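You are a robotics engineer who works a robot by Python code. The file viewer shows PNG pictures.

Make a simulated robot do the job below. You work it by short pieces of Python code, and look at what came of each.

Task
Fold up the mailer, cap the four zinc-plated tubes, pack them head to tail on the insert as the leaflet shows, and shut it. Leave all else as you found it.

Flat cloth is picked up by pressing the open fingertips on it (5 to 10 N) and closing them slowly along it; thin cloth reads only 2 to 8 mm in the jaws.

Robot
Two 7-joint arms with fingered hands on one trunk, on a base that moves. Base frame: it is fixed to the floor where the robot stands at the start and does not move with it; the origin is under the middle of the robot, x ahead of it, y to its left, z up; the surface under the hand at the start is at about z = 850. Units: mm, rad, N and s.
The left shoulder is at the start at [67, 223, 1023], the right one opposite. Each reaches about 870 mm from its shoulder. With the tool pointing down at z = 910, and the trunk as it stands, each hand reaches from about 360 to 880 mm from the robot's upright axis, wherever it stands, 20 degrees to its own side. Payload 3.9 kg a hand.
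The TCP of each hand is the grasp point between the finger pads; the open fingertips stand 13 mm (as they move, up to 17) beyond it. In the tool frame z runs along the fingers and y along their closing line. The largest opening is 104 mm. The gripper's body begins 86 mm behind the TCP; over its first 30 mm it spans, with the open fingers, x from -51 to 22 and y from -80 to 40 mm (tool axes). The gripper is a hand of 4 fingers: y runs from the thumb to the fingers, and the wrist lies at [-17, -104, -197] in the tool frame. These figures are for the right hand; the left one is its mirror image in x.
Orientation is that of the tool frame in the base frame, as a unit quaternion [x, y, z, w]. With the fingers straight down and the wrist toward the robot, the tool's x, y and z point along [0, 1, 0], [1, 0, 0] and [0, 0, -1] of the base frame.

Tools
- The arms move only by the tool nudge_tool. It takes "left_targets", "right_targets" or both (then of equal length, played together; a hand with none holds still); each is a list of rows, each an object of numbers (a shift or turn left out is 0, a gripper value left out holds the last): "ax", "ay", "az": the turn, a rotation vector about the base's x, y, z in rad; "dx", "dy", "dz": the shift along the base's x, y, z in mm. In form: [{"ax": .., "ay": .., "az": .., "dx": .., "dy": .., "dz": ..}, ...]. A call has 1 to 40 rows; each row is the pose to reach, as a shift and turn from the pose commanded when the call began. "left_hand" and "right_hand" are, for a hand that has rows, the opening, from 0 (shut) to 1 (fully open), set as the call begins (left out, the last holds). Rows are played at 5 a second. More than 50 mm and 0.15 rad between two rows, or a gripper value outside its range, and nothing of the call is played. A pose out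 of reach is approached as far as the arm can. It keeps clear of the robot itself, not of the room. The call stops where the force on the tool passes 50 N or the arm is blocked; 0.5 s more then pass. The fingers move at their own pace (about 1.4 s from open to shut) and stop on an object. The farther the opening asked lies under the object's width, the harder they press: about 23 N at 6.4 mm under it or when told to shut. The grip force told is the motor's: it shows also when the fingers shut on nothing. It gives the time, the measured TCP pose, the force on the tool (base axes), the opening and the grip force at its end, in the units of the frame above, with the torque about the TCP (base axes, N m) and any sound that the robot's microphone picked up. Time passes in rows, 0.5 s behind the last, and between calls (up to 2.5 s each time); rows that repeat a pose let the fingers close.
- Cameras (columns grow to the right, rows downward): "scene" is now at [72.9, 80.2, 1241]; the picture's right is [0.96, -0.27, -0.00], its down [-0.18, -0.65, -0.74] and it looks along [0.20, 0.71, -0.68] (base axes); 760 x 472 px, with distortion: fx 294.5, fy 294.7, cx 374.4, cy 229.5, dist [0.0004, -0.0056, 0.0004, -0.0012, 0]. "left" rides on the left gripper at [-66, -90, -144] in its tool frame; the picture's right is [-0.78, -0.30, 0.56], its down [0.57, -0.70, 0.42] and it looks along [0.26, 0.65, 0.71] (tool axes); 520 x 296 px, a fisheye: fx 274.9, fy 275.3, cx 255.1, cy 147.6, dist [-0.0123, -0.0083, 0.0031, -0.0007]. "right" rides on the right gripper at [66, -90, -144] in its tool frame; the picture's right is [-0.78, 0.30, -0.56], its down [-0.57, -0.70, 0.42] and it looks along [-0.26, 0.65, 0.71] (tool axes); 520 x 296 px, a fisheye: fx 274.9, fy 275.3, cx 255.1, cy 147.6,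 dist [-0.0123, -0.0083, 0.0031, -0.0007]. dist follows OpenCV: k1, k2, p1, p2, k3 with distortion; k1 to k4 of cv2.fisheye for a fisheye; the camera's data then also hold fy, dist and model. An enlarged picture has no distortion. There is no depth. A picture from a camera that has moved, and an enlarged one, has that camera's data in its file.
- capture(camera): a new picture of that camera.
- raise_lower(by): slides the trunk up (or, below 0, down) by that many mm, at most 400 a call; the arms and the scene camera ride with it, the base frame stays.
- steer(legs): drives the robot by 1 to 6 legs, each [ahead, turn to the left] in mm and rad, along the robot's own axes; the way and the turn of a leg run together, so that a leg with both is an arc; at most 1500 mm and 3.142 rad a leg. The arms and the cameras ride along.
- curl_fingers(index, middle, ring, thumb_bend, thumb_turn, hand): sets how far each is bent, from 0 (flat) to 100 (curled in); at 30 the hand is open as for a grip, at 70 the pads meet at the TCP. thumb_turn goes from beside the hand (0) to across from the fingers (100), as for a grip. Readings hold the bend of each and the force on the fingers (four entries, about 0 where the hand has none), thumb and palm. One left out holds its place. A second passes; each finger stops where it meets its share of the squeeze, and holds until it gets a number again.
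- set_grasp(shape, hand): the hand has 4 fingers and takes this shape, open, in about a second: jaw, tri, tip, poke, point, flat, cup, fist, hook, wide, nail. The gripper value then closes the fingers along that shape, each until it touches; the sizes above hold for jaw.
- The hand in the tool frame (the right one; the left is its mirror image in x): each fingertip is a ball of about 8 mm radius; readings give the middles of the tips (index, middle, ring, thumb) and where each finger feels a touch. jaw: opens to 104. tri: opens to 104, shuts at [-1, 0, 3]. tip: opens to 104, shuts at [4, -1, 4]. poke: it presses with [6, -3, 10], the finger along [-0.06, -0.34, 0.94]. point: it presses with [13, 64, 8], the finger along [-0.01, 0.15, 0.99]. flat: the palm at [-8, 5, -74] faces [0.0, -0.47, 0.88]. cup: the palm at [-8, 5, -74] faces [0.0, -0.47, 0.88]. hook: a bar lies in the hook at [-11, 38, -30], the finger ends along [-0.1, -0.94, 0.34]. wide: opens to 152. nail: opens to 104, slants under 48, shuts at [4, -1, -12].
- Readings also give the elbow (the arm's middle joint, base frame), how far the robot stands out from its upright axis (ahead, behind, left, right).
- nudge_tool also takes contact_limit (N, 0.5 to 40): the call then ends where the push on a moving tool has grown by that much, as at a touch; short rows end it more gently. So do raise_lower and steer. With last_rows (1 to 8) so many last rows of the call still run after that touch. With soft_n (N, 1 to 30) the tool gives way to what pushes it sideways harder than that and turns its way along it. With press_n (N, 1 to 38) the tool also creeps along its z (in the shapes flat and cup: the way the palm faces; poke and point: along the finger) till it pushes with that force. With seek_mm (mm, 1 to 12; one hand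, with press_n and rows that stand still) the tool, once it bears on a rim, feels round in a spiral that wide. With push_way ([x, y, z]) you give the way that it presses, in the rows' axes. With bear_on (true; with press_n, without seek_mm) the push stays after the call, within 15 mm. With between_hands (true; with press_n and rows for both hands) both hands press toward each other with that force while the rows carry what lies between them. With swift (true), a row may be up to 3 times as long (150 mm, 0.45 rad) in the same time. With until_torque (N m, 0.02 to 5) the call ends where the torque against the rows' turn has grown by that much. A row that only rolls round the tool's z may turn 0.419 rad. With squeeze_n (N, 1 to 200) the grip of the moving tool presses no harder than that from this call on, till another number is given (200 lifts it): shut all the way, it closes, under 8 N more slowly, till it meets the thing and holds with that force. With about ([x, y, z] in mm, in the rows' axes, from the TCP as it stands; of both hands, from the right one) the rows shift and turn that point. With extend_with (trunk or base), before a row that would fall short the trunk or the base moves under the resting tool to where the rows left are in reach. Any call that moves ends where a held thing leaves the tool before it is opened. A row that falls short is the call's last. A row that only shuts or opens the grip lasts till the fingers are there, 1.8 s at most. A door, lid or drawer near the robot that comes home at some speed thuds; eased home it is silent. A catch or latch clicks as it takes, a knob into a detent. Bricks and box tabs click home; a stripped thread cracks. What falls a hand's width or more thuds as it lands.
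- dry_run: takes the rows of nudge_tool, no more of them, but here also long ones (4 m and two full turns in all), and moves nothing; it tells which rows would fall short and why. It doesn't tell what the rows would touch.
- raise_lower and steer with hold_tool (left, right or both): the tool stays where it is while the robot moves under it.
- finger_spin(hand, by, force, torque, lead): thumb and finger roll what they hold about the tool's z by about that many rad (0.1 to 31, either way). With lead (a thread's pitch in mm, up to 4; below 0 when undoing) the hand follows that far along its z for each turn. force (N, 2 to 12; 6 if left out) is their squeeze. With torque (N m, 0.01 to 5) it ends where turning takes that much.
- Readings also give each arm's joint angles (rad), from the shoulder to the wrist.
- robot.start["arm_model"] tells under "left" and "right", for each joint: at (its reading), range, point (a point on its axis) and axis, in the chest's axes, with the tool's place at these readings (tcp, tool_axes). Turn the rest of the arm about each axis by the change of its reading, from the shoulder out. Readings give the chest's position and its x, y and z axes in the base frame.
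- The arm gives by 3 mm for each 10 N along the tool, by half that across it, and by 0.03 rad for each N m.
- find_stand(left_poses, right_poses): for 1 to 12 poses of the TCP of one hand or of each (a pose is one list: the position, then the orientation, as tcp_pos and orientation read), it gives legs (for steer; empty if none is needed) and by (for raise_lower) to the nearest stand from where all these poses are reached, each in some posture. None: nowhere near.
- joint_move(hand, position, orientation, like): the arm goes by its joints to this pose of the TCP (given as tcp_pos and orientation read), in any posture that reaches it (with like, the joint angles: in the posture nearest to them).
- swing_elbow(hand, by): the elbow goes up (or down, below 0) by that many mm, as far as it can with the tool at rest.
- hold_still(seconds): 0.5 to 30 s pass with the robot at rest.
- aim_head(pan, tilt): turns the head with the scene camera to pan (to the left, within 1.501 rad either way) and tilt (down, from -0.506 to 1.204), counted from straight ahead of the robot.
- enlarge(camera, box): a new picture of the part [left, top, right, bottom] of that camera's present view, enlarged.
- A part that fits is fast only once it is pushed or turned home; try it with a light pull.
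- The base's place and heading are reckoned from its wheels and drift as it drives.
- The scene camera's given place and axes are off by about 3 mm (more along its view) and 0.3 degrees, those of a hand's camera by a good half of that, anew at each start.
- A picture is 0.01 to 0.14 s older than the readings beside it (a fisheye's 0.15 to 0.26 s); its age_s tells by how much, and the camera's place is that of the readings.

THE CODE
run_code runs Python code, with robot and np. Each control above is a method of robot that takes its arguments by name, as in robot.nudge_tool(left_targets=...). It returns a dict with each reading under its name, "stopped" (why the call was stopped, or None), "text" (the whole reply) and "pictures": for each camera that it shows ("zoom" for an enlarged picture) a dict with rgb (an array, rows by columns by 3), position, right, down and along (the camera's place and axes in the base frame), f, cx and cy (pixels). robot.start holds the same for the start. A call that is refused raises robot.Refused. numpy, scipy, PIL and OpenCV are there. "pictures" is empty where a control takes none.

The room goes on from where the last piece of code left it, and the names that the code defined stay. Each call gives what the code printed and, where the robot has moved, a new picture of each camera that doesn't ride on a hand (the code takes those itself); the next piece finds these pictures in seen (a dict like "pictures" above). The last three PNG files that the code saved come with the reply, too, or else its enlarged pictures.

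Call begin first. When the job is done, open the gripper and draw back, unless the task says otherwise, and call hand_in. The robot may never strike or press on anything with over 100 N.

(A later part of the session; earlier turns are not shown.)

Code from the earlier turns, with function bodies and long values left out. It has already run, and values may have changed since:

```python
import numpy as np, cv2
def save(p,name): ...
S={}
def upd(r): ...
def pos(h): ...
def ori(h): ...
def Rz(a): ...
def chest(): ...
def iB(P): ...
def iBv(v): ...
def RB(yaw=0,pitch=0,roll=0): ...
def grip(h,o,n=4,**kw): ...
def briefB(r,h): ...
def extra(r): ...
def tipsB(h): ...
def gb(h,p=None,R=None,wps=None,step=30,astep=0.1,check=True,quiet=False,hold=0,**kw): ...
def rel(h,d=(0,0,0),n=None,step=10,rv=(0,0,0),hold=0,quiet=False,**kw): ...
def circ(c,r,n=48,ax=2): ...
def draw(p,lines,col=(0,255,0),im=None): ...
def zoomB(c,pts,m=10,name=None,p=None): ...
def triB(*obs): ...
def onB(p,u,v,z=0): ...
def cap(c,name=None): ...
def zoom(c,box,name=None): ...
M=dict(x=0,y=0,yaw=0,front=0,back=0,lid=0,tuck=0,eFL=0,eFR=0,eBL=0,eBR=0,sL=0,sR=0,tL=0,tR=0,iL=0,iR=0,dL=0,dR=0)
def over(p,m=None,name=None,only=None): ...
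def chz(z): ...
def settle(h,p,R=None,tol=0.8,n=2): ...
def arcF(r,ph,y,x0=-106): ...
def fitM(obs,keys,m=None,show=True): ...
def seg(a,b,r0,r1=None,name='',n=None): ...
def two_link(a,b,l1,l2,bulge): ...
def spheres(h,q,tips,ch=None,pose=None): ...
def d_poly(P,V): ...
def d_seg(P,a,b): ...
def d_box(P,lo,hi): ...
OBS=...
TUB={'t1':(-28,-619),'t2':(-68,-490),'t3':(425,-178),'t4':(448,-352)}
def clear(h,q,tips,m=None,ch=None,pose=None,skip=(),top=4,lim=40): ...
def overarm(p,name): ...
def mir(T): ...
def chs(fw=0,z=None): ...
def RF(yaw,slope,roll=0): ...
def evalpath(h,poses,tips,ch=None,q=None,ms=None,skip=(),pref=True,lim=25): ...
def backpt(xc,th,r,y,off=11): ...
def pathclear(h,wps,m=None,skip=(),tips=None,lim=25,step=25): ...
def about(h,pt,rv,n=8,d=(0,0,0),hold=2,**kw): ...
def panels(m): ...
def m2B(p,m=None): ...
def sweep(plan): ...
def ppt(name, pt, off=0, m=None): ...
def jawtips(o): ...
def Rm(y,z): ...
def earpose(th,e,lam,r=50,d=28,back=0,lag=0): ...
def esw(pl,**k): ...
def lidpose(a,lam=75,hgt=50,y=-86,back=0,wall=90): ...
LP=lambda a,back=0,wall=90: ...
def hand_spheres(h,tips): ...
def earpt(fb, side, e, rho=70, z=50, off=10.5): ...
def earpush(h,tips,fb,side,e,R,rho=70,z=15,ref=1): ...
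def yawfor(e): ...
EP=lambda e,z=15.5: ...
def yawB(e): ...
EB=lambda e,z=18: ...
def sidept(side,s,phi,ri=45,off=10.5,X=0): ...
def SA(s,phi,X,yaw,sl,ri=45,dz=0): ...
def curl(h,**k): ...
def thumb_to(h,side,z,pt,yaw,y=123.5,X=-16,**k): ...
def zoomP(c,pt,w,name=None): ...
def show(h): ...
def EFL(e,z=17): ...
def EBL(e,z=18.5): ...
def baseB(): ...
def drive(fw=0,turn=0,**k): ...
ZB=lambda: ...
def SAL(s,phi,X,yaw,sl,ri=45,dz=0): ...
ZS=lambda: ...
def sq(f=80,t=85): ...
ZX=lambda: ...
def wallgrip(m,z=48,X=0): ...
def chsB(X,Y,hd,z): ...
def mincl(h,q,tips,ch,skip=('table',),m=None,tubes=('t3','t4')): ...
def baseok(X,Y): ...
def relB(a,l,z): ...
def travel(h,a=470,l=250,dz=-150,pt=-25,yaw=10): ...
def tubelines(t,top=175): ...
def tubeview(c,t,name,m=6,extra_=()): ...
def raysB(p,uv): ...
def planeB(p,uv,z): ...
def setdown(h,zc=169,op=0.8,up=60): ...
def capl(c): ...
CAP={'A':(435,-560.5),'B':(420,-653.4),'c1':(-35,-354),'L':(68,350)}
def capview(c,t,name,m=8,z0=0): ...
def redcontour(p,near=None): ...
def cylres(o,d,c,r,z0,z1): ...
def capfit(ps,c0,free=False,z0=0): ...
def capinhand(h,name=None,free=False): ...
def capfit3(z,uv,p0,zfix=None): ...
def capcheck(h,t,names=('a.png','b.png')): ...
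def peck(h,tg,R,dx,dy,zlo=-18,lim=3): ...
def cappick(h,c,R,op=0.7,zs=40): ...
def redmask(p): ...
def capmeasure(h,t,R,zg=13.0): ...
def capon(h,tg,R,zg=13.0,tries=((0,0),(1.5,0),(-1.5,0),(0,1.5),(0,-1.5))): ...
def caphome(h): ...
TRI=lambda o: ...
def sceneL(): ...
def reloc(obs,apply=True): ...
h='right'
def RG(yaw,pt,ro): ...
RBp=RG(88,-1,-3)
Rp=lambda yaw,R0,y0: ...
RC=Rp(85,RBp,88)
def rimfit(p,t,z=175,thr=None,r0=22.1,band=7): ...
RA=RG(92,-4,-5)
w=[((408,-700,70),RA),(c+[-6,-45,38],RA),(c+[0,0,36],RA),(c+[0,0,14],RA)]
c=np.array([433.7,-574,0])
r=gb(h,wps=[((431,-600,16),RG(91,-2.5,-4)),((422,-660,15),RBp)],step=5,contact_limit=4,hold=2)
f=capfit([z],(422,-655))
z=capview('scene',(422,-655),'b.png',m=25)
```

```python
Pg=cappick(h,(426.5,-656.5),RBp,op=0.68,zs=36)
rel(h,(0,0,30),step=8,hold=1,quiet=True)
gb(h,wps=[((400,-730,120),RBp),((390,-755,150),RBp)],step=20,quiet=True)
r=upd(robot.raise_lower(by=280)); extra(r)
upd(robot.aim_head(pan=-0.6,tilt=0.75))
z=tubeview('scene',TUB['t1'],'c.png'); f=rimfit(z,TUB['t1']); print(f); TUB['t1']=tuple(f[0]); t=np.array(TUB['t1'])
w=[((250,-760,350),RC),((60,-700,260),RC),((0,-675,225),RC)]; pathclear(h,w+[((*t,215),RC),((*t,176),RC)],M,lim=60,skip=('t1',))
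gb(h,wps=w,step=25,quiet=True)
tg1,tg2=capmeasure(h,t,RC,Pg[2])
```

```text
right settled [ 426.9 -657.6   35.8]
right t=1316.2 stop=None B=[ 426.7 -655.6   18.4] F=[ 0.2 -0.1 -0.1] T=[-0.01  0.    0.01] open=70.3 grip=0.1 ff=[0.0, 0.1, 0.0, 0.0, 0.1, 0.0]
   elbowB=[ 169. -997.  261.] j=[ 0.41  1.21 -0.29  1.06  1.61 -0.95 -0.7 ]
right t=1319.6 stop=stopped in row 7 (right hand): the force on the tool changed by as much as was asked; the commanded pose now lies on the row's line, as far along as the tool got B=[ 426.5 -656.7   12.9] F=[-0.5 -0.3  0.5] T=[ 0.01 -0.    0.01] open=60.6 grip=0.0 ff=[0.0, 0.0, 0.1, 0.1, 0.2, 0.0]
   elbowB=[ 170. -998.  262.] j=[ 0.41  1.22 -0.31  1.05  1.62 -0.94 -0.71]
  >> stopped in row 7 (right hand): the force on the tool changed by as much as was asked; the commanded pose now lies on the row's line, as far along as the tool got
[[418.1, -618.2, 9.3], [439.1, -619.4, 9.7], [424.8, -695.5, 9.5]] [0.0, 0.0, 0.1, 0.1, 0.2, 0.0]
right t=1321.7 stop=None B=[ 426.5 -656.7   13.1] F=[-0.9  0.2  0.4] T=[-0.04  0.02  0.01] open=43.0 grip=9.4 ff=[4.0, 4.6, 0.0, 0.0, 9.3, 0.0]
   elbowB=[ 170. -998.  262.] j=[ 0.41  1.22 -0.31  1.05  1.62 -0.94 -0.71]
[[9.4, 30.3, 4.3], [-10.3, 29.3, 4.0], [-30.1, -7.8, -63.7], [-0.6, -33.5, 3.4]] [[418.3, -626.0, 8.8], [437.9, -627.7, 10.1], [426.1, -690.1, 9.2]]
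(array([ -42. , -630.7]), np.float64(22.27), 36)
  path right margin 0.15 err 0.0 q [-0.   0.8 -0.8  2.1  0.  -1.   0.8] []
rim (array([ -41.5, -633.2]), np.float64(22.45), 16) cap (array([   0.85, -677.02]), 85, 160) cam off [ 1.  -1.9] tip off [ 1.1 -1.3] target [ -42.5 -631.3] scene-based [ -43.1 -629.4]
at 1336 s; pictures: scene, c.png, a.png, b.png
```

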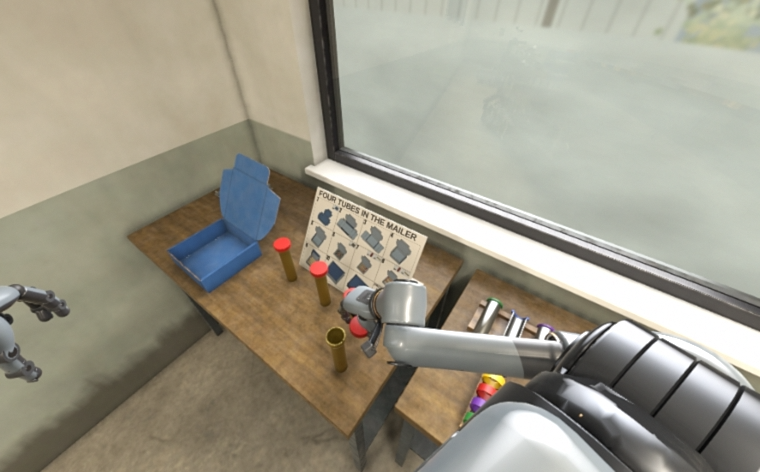

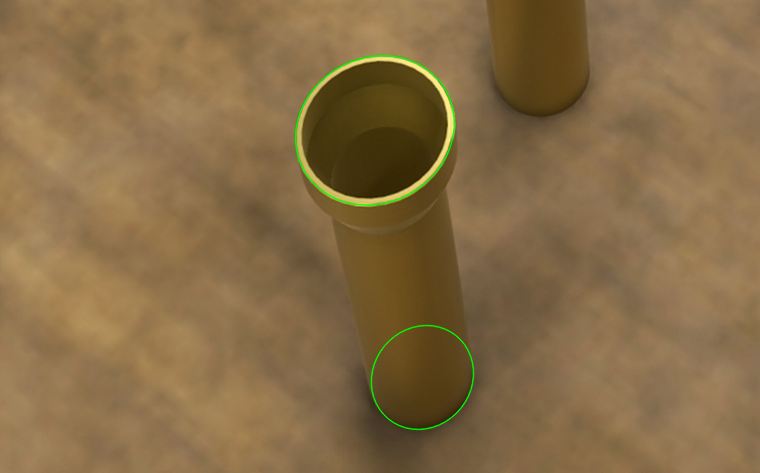

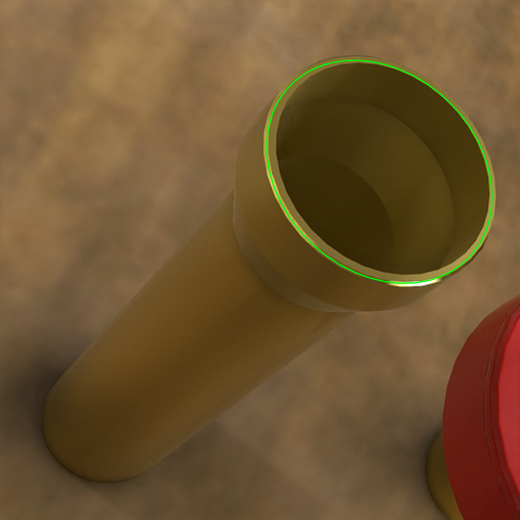

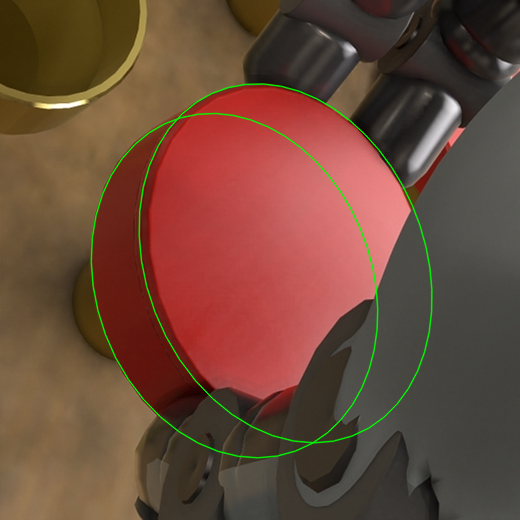

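```python
ok=capon(h,0.7*tg1+0.3*tg2,RC,Pg[2],tries=((0,0),(-1.5,0),(0,-1.5),(1.5,0),(0,1.5))); print(ok)
if ok: print(caphome(h))
zs,zh=capcheck(h,t)
```

```text
right settled [ -41.  -631.7  192.7]
  >> stopped in row 10 (right hand): the force on the tool changed by as much as was asked; the commanded pose now lies on the row's line, as far along as the tool got
(0, 0) [ -40.5 -631.8  188.3] [0.9 0.1 1.8]
right settled [ -44.8 -629.6  192.1]
  >> heard: snap
  >> stopped in row 25 (right hand): the force on the tool changed by as much as was asked; the commanded pose now lies on the row's line, as far along as the tool got
(-1.5, 0) [ -43.4 -629.3  178.1] [0.8 0.3 1.6]
True
right t=1352.9 stop=None B=[ -44.9 -629.   176.4] F=[ 1.4 -1.1 16.6] T=[-0.09 -0.02  0.01] open=43.0 grip=16.1 ff=[7.7, 8.9, 0.0, 0.0, 17.0, 0.0]
   elbowB=[   61. -1068.   398.] j=[-0.05  0.73 -0.73  2.05 -0.   -0.98  0.74]
lifted [ -45.1 -630.2  185.6] [ 0.13 -0.11 -3.16]
True
at 1358 s; pictures: scene, a.png, b.png
```

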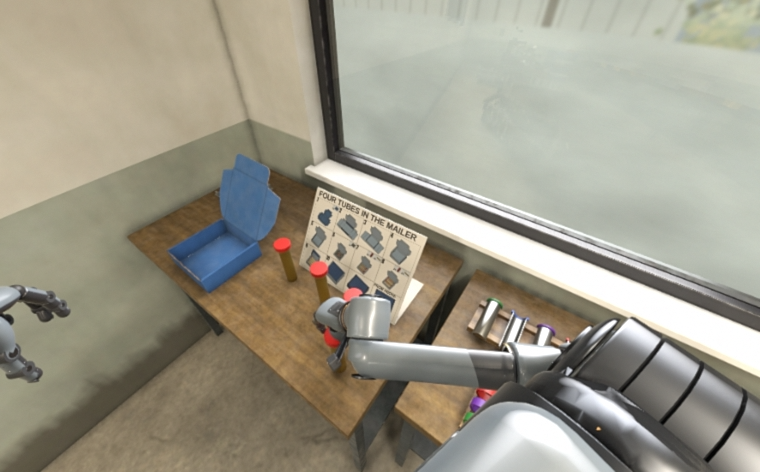

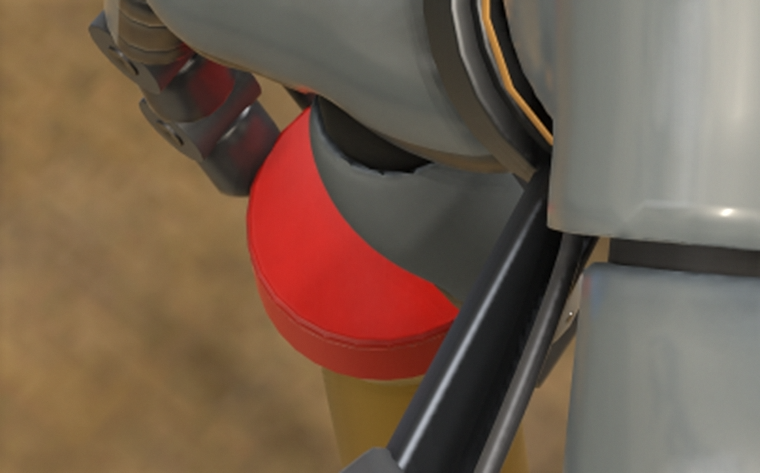

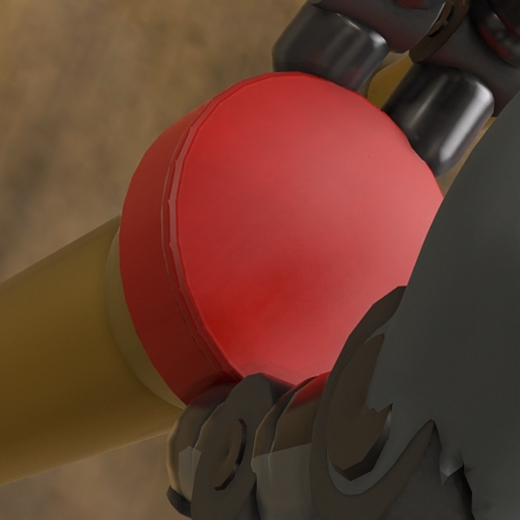

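```python
gb(h,wps=[((-46,-625,193),RC),((-65,-550,193),RC)],step=15,hold=2,quiet=True)
def setdown(h,zc=176,op=0.72,up=60):
    z=iB(pos(h))[2]
    if z>zc+8: rel(h,(0,0,zc+6-z),step=5,quiet=True,hold=2)
    for i in range(4):
        r=rel(h,(0,0,-10 if i==0 else -3),step=1.0,contact_limit=3.0,hold=2,quiet=True); r=upd(robot.hold_still(seconds=0.5)); F=iBv(S[h+'_mean force']); print(iB(pos(h)).round(1),F.round(1))
        if F[2]>-1.5: break
    else: raise RuntimeError('no contact')
    p=iB(pos(h)); r=grip(h,op,n=6); rel(h,(0,0,up),step=12,quiet=True); return p
p=setdown(h,177); TUB['t1']=tuple(p[:2].round(1))
p,R=travel(h,545,230,-175,-3,12); w=[((-20,-530,300),RC),(p,R)]; pathclear(h,w,M); gb(h,wps=w,step=30,quiet=True)
for hh in('left','right'):
    r=upd(robot.swing_elbow(hand=hh,by=-110 if hh=='left' else -60)); briefB(r,hh)
print(S['stands out'])
upd(robot.aim_head(pan=0.7,tilt=0.75))
```

```text
>> stopped in row 7 (right hand): the force on the tool changed by as much as was asked; the commanded pose now lies on the row's line, as far along as the tool got
[ -64.1 -550.3  177.9] [ 0.  -0.3 -1.7]
  >> stopped in row 4 (right hand): the force on the tool changed by as much as was asked; the commanded pose now lies on the row's line, as far along as the tool got
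[ -63.9 -550.1  177.6] [-0.  -0.5 -1.3]
  path right margin 0.24 err 0.0 q [ 0.3  0.8 -0.2  2.3  0.7 -1.5  0.5] []
left t=1372.5 stop=None B=[-384.9 -419.5  448.4] F=[ 0.1 -0.2  0.2] T=[0.   0.01 0.  ] open=78.1 grip=0.0 ff=[0.0, 0.0, 0.0, 0.1, 0.0, 0.0]
   elbowB=[-595. -712.  390.] j=[ 0.35  0.44 -0.08  2.22  0.46 -1.74  0.26]
right t=1373.6 stop=None B=[  46.3 -568.5  452.9] F=[-0.5 -0.5  0.3] T=[ 0.01 -0.04  0.01] open=74.7 grip=0.0 ff=[0.1, 0.0, 0.2, 0.0, 0.1, 0.0]
   elbowB=[  53. -929.  399.] j=[ 0.35  0.49 -0.08  2.23  0.52 -1.74  0.3 ]
[623.0, 236.0, 405.0, 420.0]
at 1375 s; pictures: scene
```

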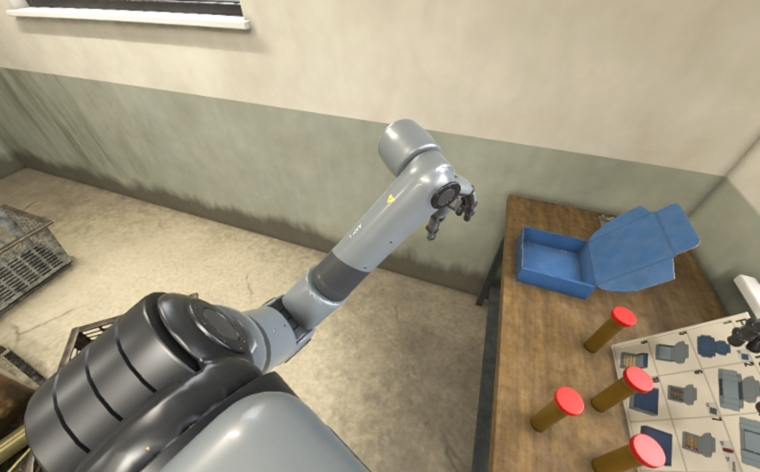

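```python
drive(0,115-baseB()[2]); drive(780,0); drive(0,26-baseB()[2])
upd(robot.aim_head(pan=-0.45,tilt=0.75)); p=cap('scene')
def sceneL():
    L=[[(145,-256,0),(149,-676,0),(297,-678,263),(291,-254,263.),(145,-256,0)],[(-188,409,0),(-158,-747,0),(530,-730,0)]]
    for k,t in TUB.items(): L+=[circ((*t,177),26),circ((*t,0),17.5)]
    return L+[np.vstack([panels(M)[k],panels(M)[k][:1]]) for k in('front','sL','sR','back')]
z=zoom('scene',(130,180,600,472)); save(draw(z,sceneL()),'a.png')
```

```text
drive 0 43.5 None [ -342.6 -1012.6   115.5]
drive 780 0 None [-672.1 -342.3  116.5]
drive 0 -90.5 None [-671.8 -340.5   24.9]
at 1388 s; pictures: scene, a.png
```

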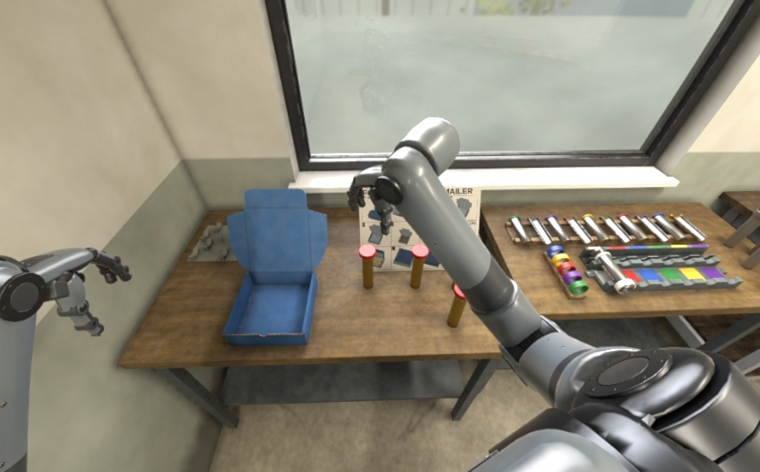

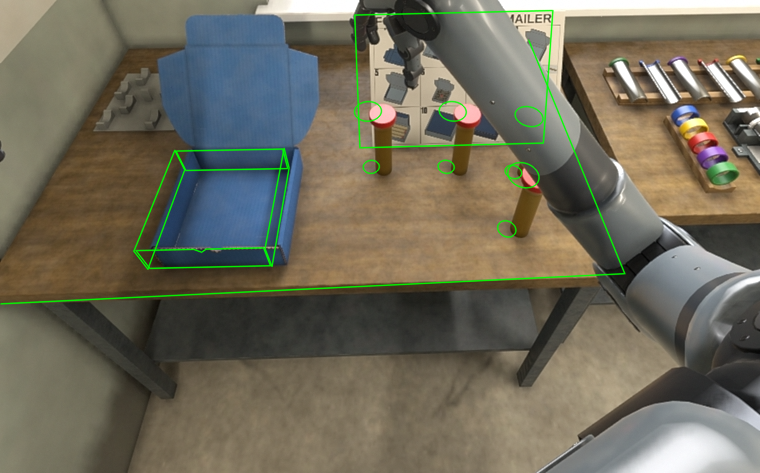

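```python
z=zoom('scene',(210,230,450,360),'a.png')
```

```text
at 1388 s; pictures: a.png
```

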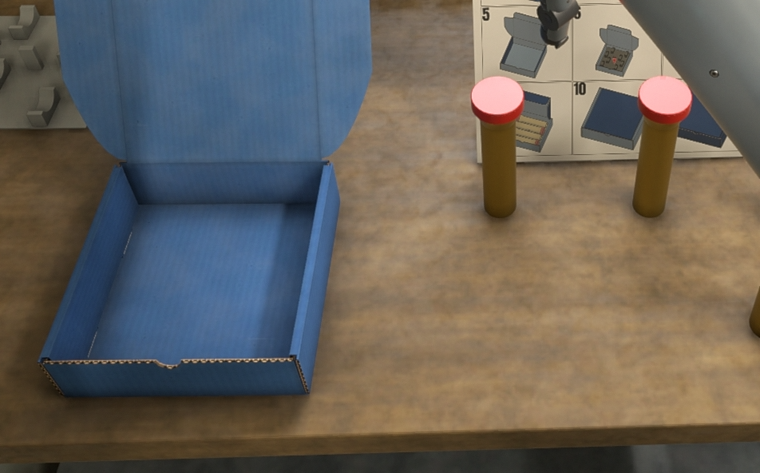

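```python
reloc([(m2B((-111,114,0)),z,61,397),(m2B((-111,-114,0)),z,310,394),(m2B((-111,114,69)),z,38,362),(m2B((111,-114,69)),z,333,164),(m2B((111,114,69)),z,115,166),((*TUB['t3'],177),z,497,95,.7),((*TUB['t4'],177),z,664,95,.7)])
X,Y,hd=baseB(); d=(-400-X)/np.cos(np.radians(hd)); print(d,Y+d*np.sin(np.radians(hd)))
for st in[(-400,-200,-5,500),(-390,-200,-15,470),(-400,-150,-10,500)]:
    print(st); evalpath('left',[(np.array(p_),RB(yw,-3,0)) for p_,yw in[((307,312,40),0),((307,312,40),20),((307,300,120),10),((100,300,120),10)]],jawtips(40),chsB(*st),q=[0.9,0.5,-0.5,0.9,0.5,-0.9,0.2],ms=[M]*4,skip=('insert',),lim=70)
```

```text
reloc [-671.8 -340.5   24.9] -> [-666.8 -324.5   26. ] res [[-1.0, -2.4], [-3.9, 1.1], [-0.5, 1.2], [0.5, 1.6], [2.5, 0.5], [3.9, -1.0], [1.3, -3.0]]
296.84219771878037 -194.3729453706282
(-400, -200, -5, 500)
0 e 0.001 mg 0.33 4 [ 0.8  0.7 -0.4  0.4  1.4 -0.6 -0.6] el [-77. 153. 376.] [(26, 'table', 'thumb_t'), (49, 'wallL', 'w6'), (50, 'dL', 'fore')]
1 e 0.0 mg 0.33 4 [ 1.   0.4  1.7  0.4 -0.9 -0.5 -0.4] el [-45.  92. 381.] [(5, 'dL', 'fore'), (26, 'table', 'thumb_t'), (37, 'lid', 'fore'), (41, 'tuck', 'fore')]
2 e 0.0 mg 0.71 2 [ 1.2  0.3  1.8  0.8 -0.8 -0.8 -0.9] el [-19.  47. 419.] [(55, 'tuck', 'fore'), (57, 'dL', 'cam')]
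3 e 0.0 mg 0.46 2 [ 1.3  0.1  2.   1.7 -0.5 -1.3 -1.5] el [-19. -31. 419.] []
(-390, -200, -15, 470)
0 e 0.0 mg 0.93 4 [ 0.2  0.9  0.1  1.   1.  -0.8 -0.3] el [-122.  188.  301.] [(26, 'table', 'thumb_t'), (47, 'wallL', 'w6'), (49, 'dL', 'fore')]
1 e 0.0 mg 1.04 4 [ 0.2  0.8  0.1  1.1  0.6 -0.8  0.4] el [-135.  178.  282.] [(14, 'dL', 'fore'), (26, 'table', 'thumb_t')]
2 e 0.0 mg 1.08 6 [ 0.1  0.9  0.1  1.3  0.8 -0.9  0.2] el [-149.  209.  308.] [(48, 'dL', 'fore')]
3 e 0.0 mg 0.46 1 [-0.7  0.8  0.5  2.   0.8 -0.9  0.3] el [-360.  229.  317.] []
(-400, -150, -10, 500)
0 e 0.0 mg 0.9 4 [ 0.4  0.8 -0.2  0.9  0.9 -0.7 -0.1] el [-131.  224.  321.] [(26, 'table', 'thumb_t'), (47, 'wallL', 'w6'), (55, 'dL', 'fore')]
1 e 0.0 mg 0.95 4 [ 0.3  0.7 -0.1  1.   0.4 -0.7  0.5] el [-139.  209.  302.] [(21, 'dL', 'fore'), (26, 'table', 'thumb_t')]
2 e 0.0 mg 1.12 6 [ 0.3  0.8 -0.1  1.3  0.6 -0.9  0.3] el [-155.  244.  322.] [(44, 'dL', 'w6')]
3 e 0.0 mg 0.5 4 [-0.5  0.8  0.2  2.   0.6 -0.9  0.5] el [-365.  284.  332.] []
at 1388 s; pictures: none, as the robot has not moved
```

```python
drive(300,0); drive(0,-12-baseB()[2])
h='left'; upd(robot.set_grasp(shape='tri',hand=h)); grip(h,0.4,n=1)
w=[((170,200,430),RB(0,-3,0)),((250,300,330),RB(0,-3,0))]; pathclear(h,w,M,lim=80); gb(h,wps=w,step=30)
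upd(robot.raise_lower(by=float(490-iB(chest()[0])[2])))
upd(robot.aim_head(pan=0.55,tilt=0.6)); upd(robot.hold_still(seconds=0.5)); print(iB(pos(h)),clear(h,S[h+'_joint angles'],S[h+'_fingertips'],M,lim=90))
pl=cap('left','a.png'); ps=cap('scene'); save(draw(ps,sceneL()),'b.png')
```

```text
drive 300 0 None [-397.3 -199.2   25.5]
drive 0 -37.5 None [-397.3 -196.1  -12.4]
  path left margin 0.26 err 0.0 q [ 0.2  0.7  0.5  1.5  0.6 -1.3 -0.2] [(58, 'wallL', 'w6')]
left t=1400.3 stop=None B=[249.2 302.4 330.1] F=[ 0.7  1.3 -0.1] T=[-0.02  0.    0.01] open=40.2 grip=0.1 ff=[0.0, 0.0, 0.0, 0.0, 0.0, 0.0]
   elbowB=[-166.  170.  417.] j=[ 0.19  0.67  0.53  1.49  0.66 -1.31 -0.22]
[247.58  302.426 194.   ] [(57, 'wallL', 'w6')]
at 1405 s; pictures: scene, a.png, b.png
```

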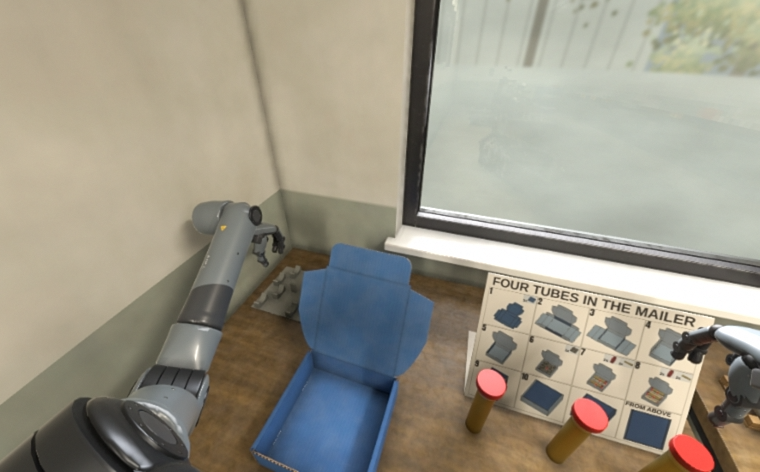

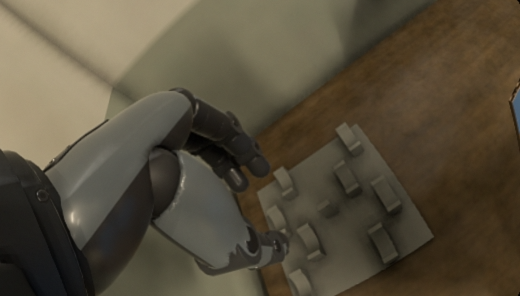

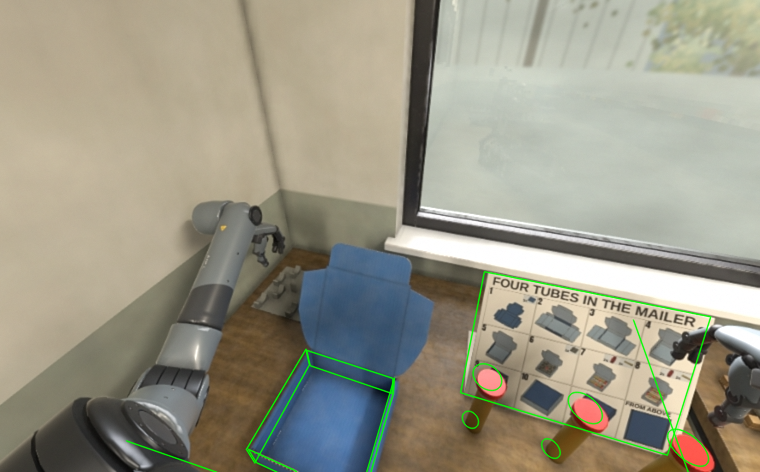

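```python
def enh(p,g=1.6):
    im=p['rgb'].astype(float); lo,hi=np.percentile(im,1),np.percentile(im,99.7); return (np.clip((im-lo)/(hi-lo),0,1)**0.85*255).astype(np.uint8)
zi=zoom('left',(250,110,440,296)); save(enh(zi),'a.png')
zs=zoom('scene',(245,255,325,330)); save(enh(zs),'b.png')
zb=zoom('scene',(240,335,620,472),'c.png')
```

```text
at 1405 s; pictures: a.png, b.png, c.png
```

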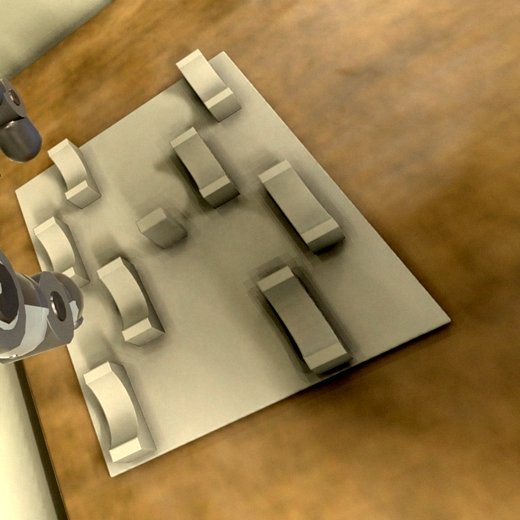

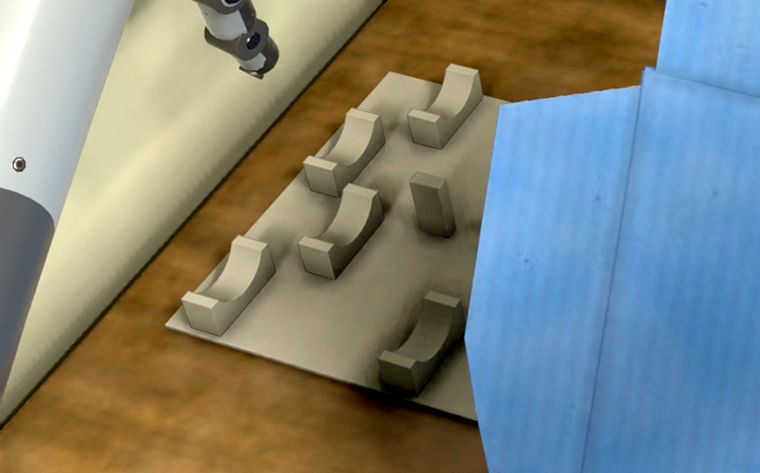

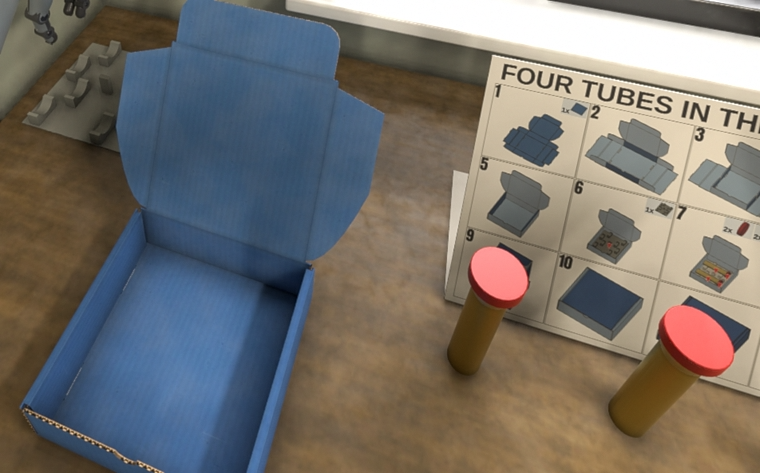

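```python
reloc([(m2B((-111,114,69)),zb,20,408),(m2B((111,-114,69)),zb,315,269),(m2B((111,114,69)),zb,136,209),((*TUB['t3'],177),zb,499,272,.7),((*TUB['t4'],177),zb,697,336,.7)])
C=np.array([onB(zi,u,v,2) for u,v in[(111,476),(451,321),(225,51),(14,190)]]); print(C.round(1),np.linalg.norm(C-np.roll(C,1,0),axis=1).round(1))
print('FL',triB((zi,111,476),(zs,165,324)),'RL',triB((zi,14,190),(zs,388,71)))
for n,a,b in[('post top RR',(158,207),(446,179)),('post top FL',(141,229),(410,180)),('post top FR',(164,217),(439,186)),('r1L front top R',(135,441),(214,307)),('r1L front top L',(112,461),(182,299)),('r1L rear top L',(85,375),(237,236)),('r1L rear top R',(107,362),(268,243)),('r1R front top R',(345,352),(414,368)),('r1R rear top R',(287,266),(460,298)),('r4L rear top R',(67,139),(478,70)),('r2L front top R',(153,330),(329,251))]:
    print(n,triB((zi,*a),(zs,*b)))
```

```text
reloc [-397.3 -196.1  -12.4] -> [-392.3 -192.2  -11.6] res [[-1.4, 1.7], [-1.2, 1.1], [0.6, -0.5], [2.9, -1.2], [1.2, -3.5]]
[[200.7 403.6   2. ]
 [200.9 214.8   2. ]
 [398.6 214.6   2. ]
 [399.8 404.8   2. ]] [199.1 188.8 197.7 190.1]
FL (array([200.7, 403.8,   1.9]), [0.1, 0.1]) RL (array([396.7, 403. ,   5.8]), [0.3, 0.3])
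post top RR (array([306.1, 302.5,  36.7]), [0.2, 0.2])
post top FL (array([297.5, 317.2,  39.7]), [0.6, 0.6])
post top FR (array([298. , 301.5,  39.3]), [0.6, 0.6])
r1L front top R (array([208.5, 376.9,  16.1]), [0.1, 0.1])
r1L front top L (array([203.8, 390.9,  21.5]), [0.2, 0.2])
r1L rear top L (array([246.1, 388.8,  24.4]), [0.5, 0.5])
r1L rear top R (array([247.9, 372.9,  23. ]), [0.5, 0.5])
r1R front top R (array([204.9, 260.3,  20.9]), [0.9, 0.9])
r1R rear top R (array([248.1, 260.6,  23.8]), [0.2, 0.2])
r4L rear top R (array([395.1, 339.7,  25.5]), [0.7, 0.7])
r2L front top R (array([251.2, 339. ,  25.5]), [1.1, 1.1])
at 1405 s; pictures: none, as the robot has not moved
```

```python
IC=np.array([300.2,309.3]); RI=RB(0,0,0); c=np.array([*IC,30.])
w=[(c+[-10,0,110],RI),(c+[0,0,35],RI)]; pathclear(h,w+[(c,RI)],M,lim=60,skip=('insert',))
gb(h,wps=w,step=15,hold=2,quiet=True); settle(h,*w[1])
z=zoomB('left',[(*IC+[a,b],zz) for a in(-45,45) for b in(-45,45) for zz in(0,40)],2); 
PL=[[(IC[0]+a,IC[1]+b,39) for a,b in[(-4,-7.5),(4,-7.5),(4,7.5),(-4,7.5),(-4,-7.5)]]]; z['rgb']=enh(z); save(draw(z,PL),'a.png')
z=zoomB('scene',[(*IC+[a,b],zz) for a in(-45,45) for b in(-45,45) for zz in(0,80)],2); z['rgb']=enh(z); save(draw(z,PL),'b.png'); print(tipsB(h).round(1))
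```

```text
path left margin 0.69 err 0.0 q [ 0.5  0.7  0.3  0.7  0.7 -0.9 -0.5] [(17, 'table', 'index_t'), (34, 'dL', 'fore'), (46, 'wallL', 'w6')]
left settled [300.2 309.7  64.8]
[[328.3 300.8  60.6]
 [327.8 319.8  61.2]
 [292.7 339.5 118.7]
 [271.4 310.4  62. ]]
at 1408 s; pictures: scene, a.png, b.png
```

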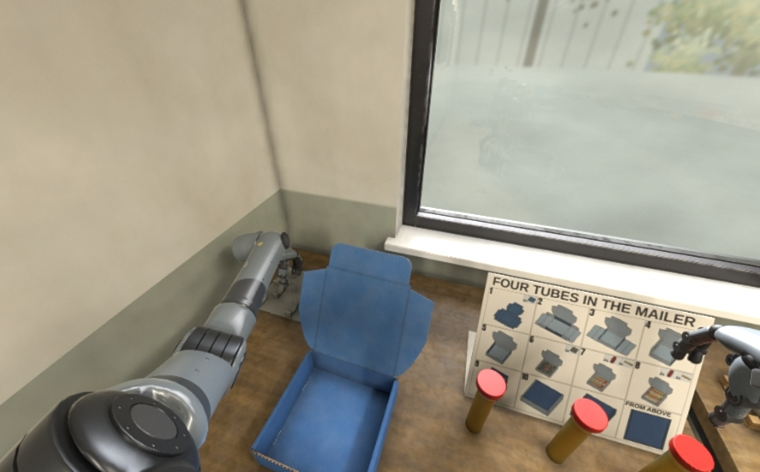

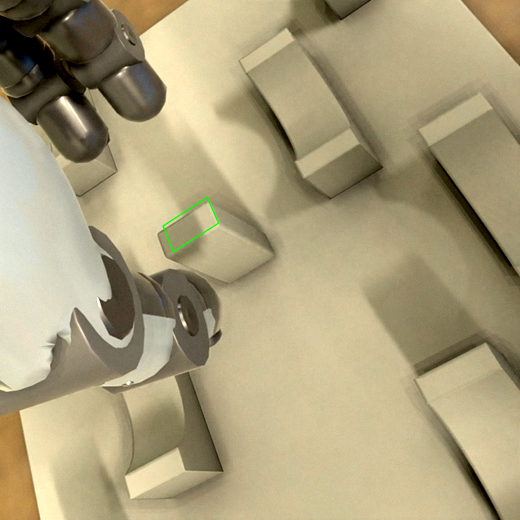

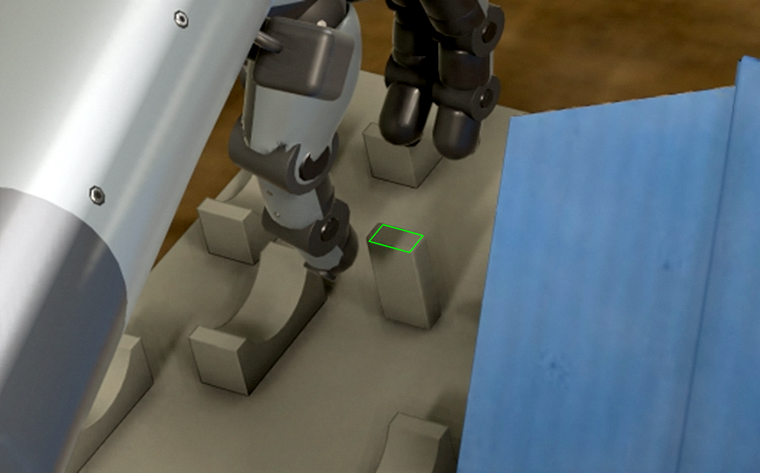

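```python
c=np.array([300.2,309.0,28.])
r=gb(h,c,RI,step=5,contact_limit=3,hold=1); settle(h,c,RI)
r=grip(h,0,n=6,squeeze_n=16); briefB(r,h); print(S[h+'_fingertips'])
r=rel(h,(0,-2,18),step=3,hold=3); r=upd(robot.hold_still(seconds=1)); print(iBv(S[h+'_mean force']).round(2),S[h+'_fingertips'])
z=zoomB('scene',[(*IC+[a,b],zz) for a in(-105,105) for b in(-105,105) for zz in(0,60)],2); save(enh(z),'b.png'); pl=cap('left'); save(enh(pl),'a.png')
```

```text
left t=1410.2 stop=None B=[300.6 310.1  29.3] F=[-0.3  0.5  0.3] T=[-0.03 -0.04  0.  ] open=40.2 grip=0.0 ff=[0.0, 0.0, 0.0, 0.0, 0.0, 0.1]
   elbowB=[-94. 147. 313.] j=[ 0.47  0.65  0.34  0.73  0.68 -0.85 -0.46]
left settled [299.  308.2  28.3]
left t=1413.9 stop=None B=[299.1 308.3  28.2] F=[ 0.7  0.4 -0.3] T=[ 0.   -0.03 -0.04] open=2.6 grip=15.7 ff=[5.8, 8.5, 0.0, 0.0, 14.5, 0.1]
   elbowB=[-95. 141. 308.] j=[ 0.47  0.65  0.34  0.73  0.68 -0.85 -0.46]
[[-7.2, 6.5, 3.2], [10.5, 4.3, 4.0], [30.1, -7.1, -61.7], [-0.3, -12.4, 2.6]]
left t=1416.0 stop=None B=[300.7 307.4  45.6] F=[-0.6 -0.5 -0.3] T=[0.   0.02 0.  ] open=2.5 grip=16.2 ff=[6.1, 8.3, 0.0, 0.0, 14.5, 0.0]
   elbowB=[-101.  146.  307.] j=[ 0.43  0.65  0.35  0.83  0.66 -0.9  -0.41]
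[-0.08 -0.05 -0.53] [[-7.2, 6.5, 3.2], [10.5, 4.3, 4.0], [29.7, -5.7, -64.6], [-0.3, -12.4, 2.6]]
at 1417 s; pictures: scene, b.png, a.png
```

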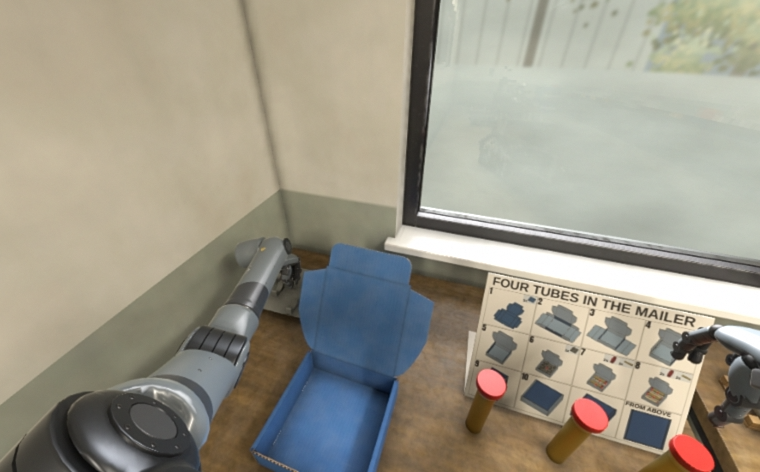

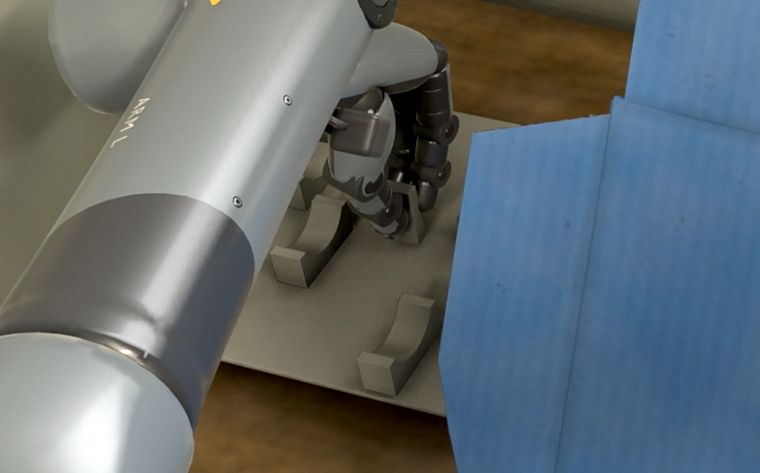

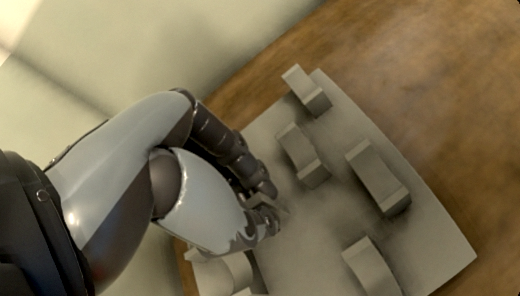

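```python
OBS.pop('insert',None)
w=[((280,296,60),RI),((100,290,75),RI),((-30,275,125),RI),((-45,230,130),RI)]; pathclear(h,w,M,lim=70)
gb(h,wps=w,step=16,contact_limit=4,hold=1)
upd(robot.aim_head(pan=0.5,tilt=0.9))
```

```text
path left margin 0.11 err 0.0 q [-0.7  0.1  0.6  2.4  0.7 -1.3 -0.3] [(36, 'dL', 'fore'), (40, 'table', 'middle_t'), (59, 'wallL', 'w6')]
left t=1433.2 stop=None B=[-46.8 229.4 132.1] F=[ 0.3 -0.4  0.5] T=[ 0.    0.02 -0.01] open=2.2 grip=16.3 ff=[6.0, 9.5, 0.0, 0.0, 15.1, 0.0]
   elbowB=[-468.  103.  280.] j=[-0.79  0.21  0.58  2.42  0.76 -1.18 -0.21]
at 1434 s; pictures: scene
```

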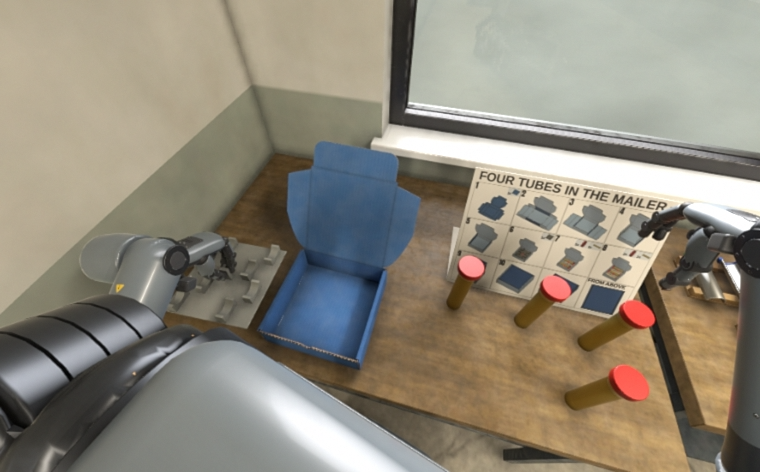

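```python
drive(-215,0,hold_tool='left'); drive(0,13,hold_tool='left'); briefB(S,'left')
upd(robot.aim_head(pan=0.3,tilt=0.8)); upd(robot.hold_still(seconds=0.5))
z=zoomB('scene',[(-160,340,100),(60,340,130),(-140,-120,0),(100,-120,70)],8); save(z,'a.png'); over(z,M,'b.png')
```

```text
drive -215 0 None [-596.  -152.1  -12.2]
drive 0 13 None [-597.8 -148.3    1. ]
left t=1442.6 stop=None B=[-39.1 225.5 130.6] F=[ 0.2 -0.2 -0.6] T=[ 0.01 -0.03  0.  ] open=2.0 grip=16.1 ff=[6.5, 10.2, 0.0, 0.0, 16.2, 0.0]
   elbowB=[-477.  202.  234.] j=[ 0.09  0.45  0.04  1.84  0.42 -1.27  0.09]
at 1444 s; pictures: scene, a.png, b.png
```

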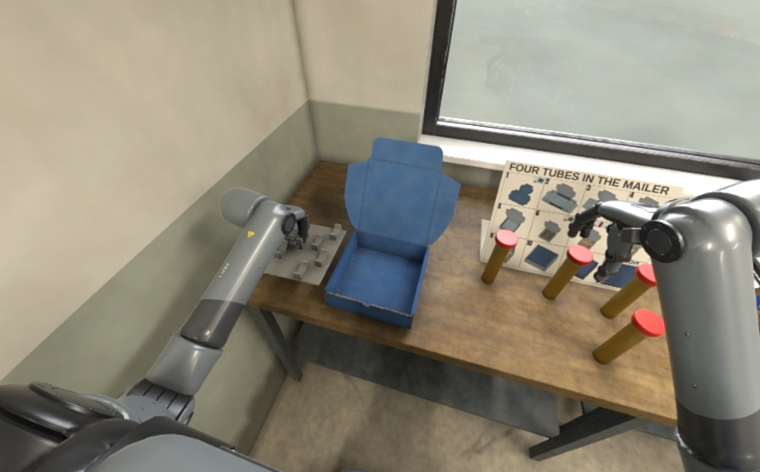

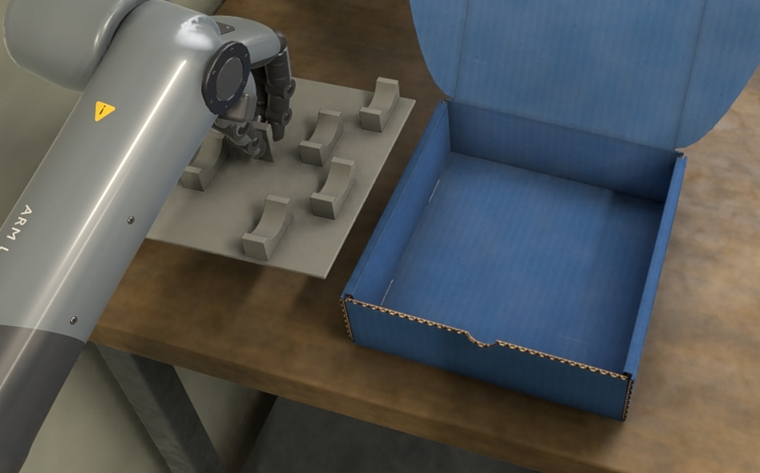

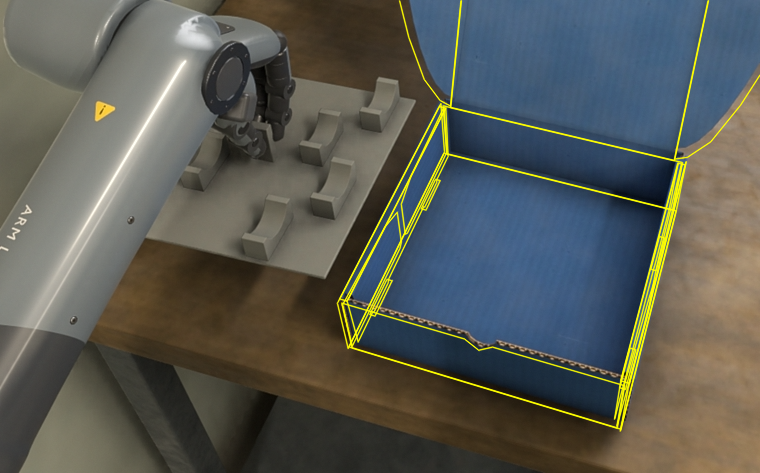

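```python
reloc([(m2B((-111,114,69)),z,341,297),(m2B((111,-114,69)),z,687,156),(m2B((-111,-114,69)),z,635,376),(m2B((-111,-114,0)),z,625,421),(m2B((-111,114,0)),z,352,343),(m2B((111,114,69)),z,443,101)])
over(z,M,'b.png'); P=iB(pos(h)); print(P)
zi=zoomB('left',[P+[a,b,-26] for a in(-100,100) for b in(-97,0)],8); save(enh(zi),'a.png')
```

```text
reloc [-597.8 -148.3    1. ] -> [-606.7 -141.1    0.4] res [[0.1, -0.8], [1.8, 0.1], [-2.4, -0.3], [-1.0, -1.0], [-0.2, -0.6], [1.7, 2.7]]
[-43.718 226.511 130.3  ]
at 1444 s; pictures: b.png, a.png
```

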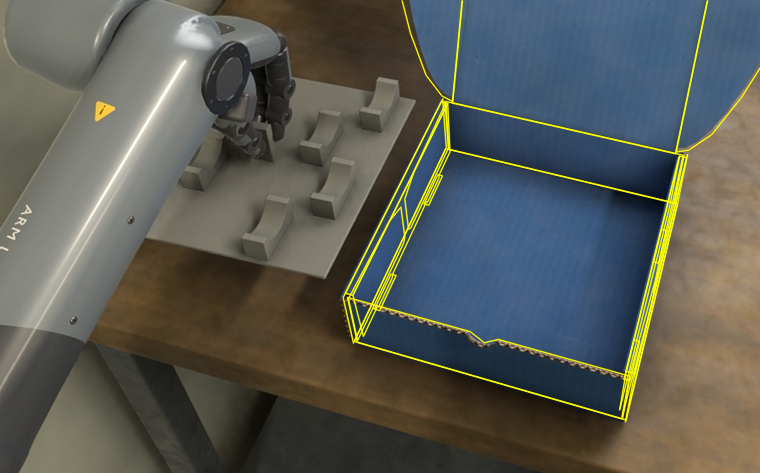

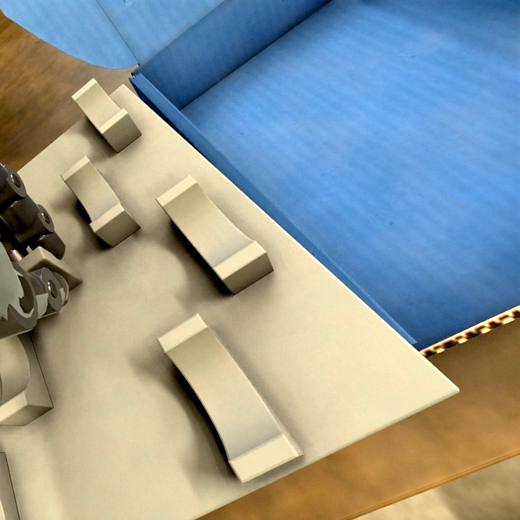

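```python
a,ea=triB((zi,459,390),(z,325,276)); b,eb=triB((zi,123,84),(z,415,99)); print(a,ea,b,eb,np.linalg.norm(b-a),np.degrees(np.arctan2(b[1]-a[1],b[0]-a[0])))
zp=P[2]-26; print(onB(zi,459,390,zp).round(1),onB(zi,123,84,zp).round(1),onB(zi,197,519,zp).round(1),'|',onB(z,325,276,zp).round(1),onB(z,415,99,zp).round(1),onB(z,146,238,zp).round(1))
print(np.degrees((ori(h)*RB(0,0,0).inv()).as_rotvec()))
```

```text
[-140.8  127.4  110.5] [0.1, 0.1] [ 59.  135.6  96.6] [0.1, 0.1] 200.4507171351602 2.350159520210652
[-141.1  126.1  104.3] [ 50.5 136.7 104.3] [-145.6  216.2  104.3] | [-137.3  130.   104.3] [ 52.3 132.5 104.3] [-146.6  275.   104.3]
[-0.216 -0.268 -1.072]
at 1444 s; pictures: none, as the robot has not moved
```

```python
RI=RB(-3.6,-4,0); c=np.array([-20.3,10,0])
w=[((-45,200,128),RI),((-38,10,125),RI),(c+[0,0,104],RI)]; pathclear(h,w+[(c+[0,0,30],RI)],M,lim=50)
gb(h,wps=w,step=16,hold=2,quiet=True); settle(h,*w[-1])
def insL(c,z,yaw=0): return [np.array([*c[:2],z])+Rz(yaw).apply([[a,b,0] for a,b in[(-99,-95),(99,-95),(99,95),(-99,95),(-99,-95)]])]
z=ZX(); save(draw(z,insL((-20,10),78)),'b.png'); pl=cap('left'); save(draw(pl,insL((-20,10),78)),'a.png')
```

```text
path left margin 0.55 err 0.001 q [ 0.1  0.1 -0.4  1.6 -0.1 -1.   0.4] [(13, 'floor', 'thumb_t'), (16, 'table', 'thumb_t'), (42, 'iL', 'middle_t'), (42, 'tL', 'middle_t'), (43, 'sL', 'thumb_t')]
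left settled [-18.6   9.8 104. ]
at 1449 s; pictures: scene, b.png, a.png
```

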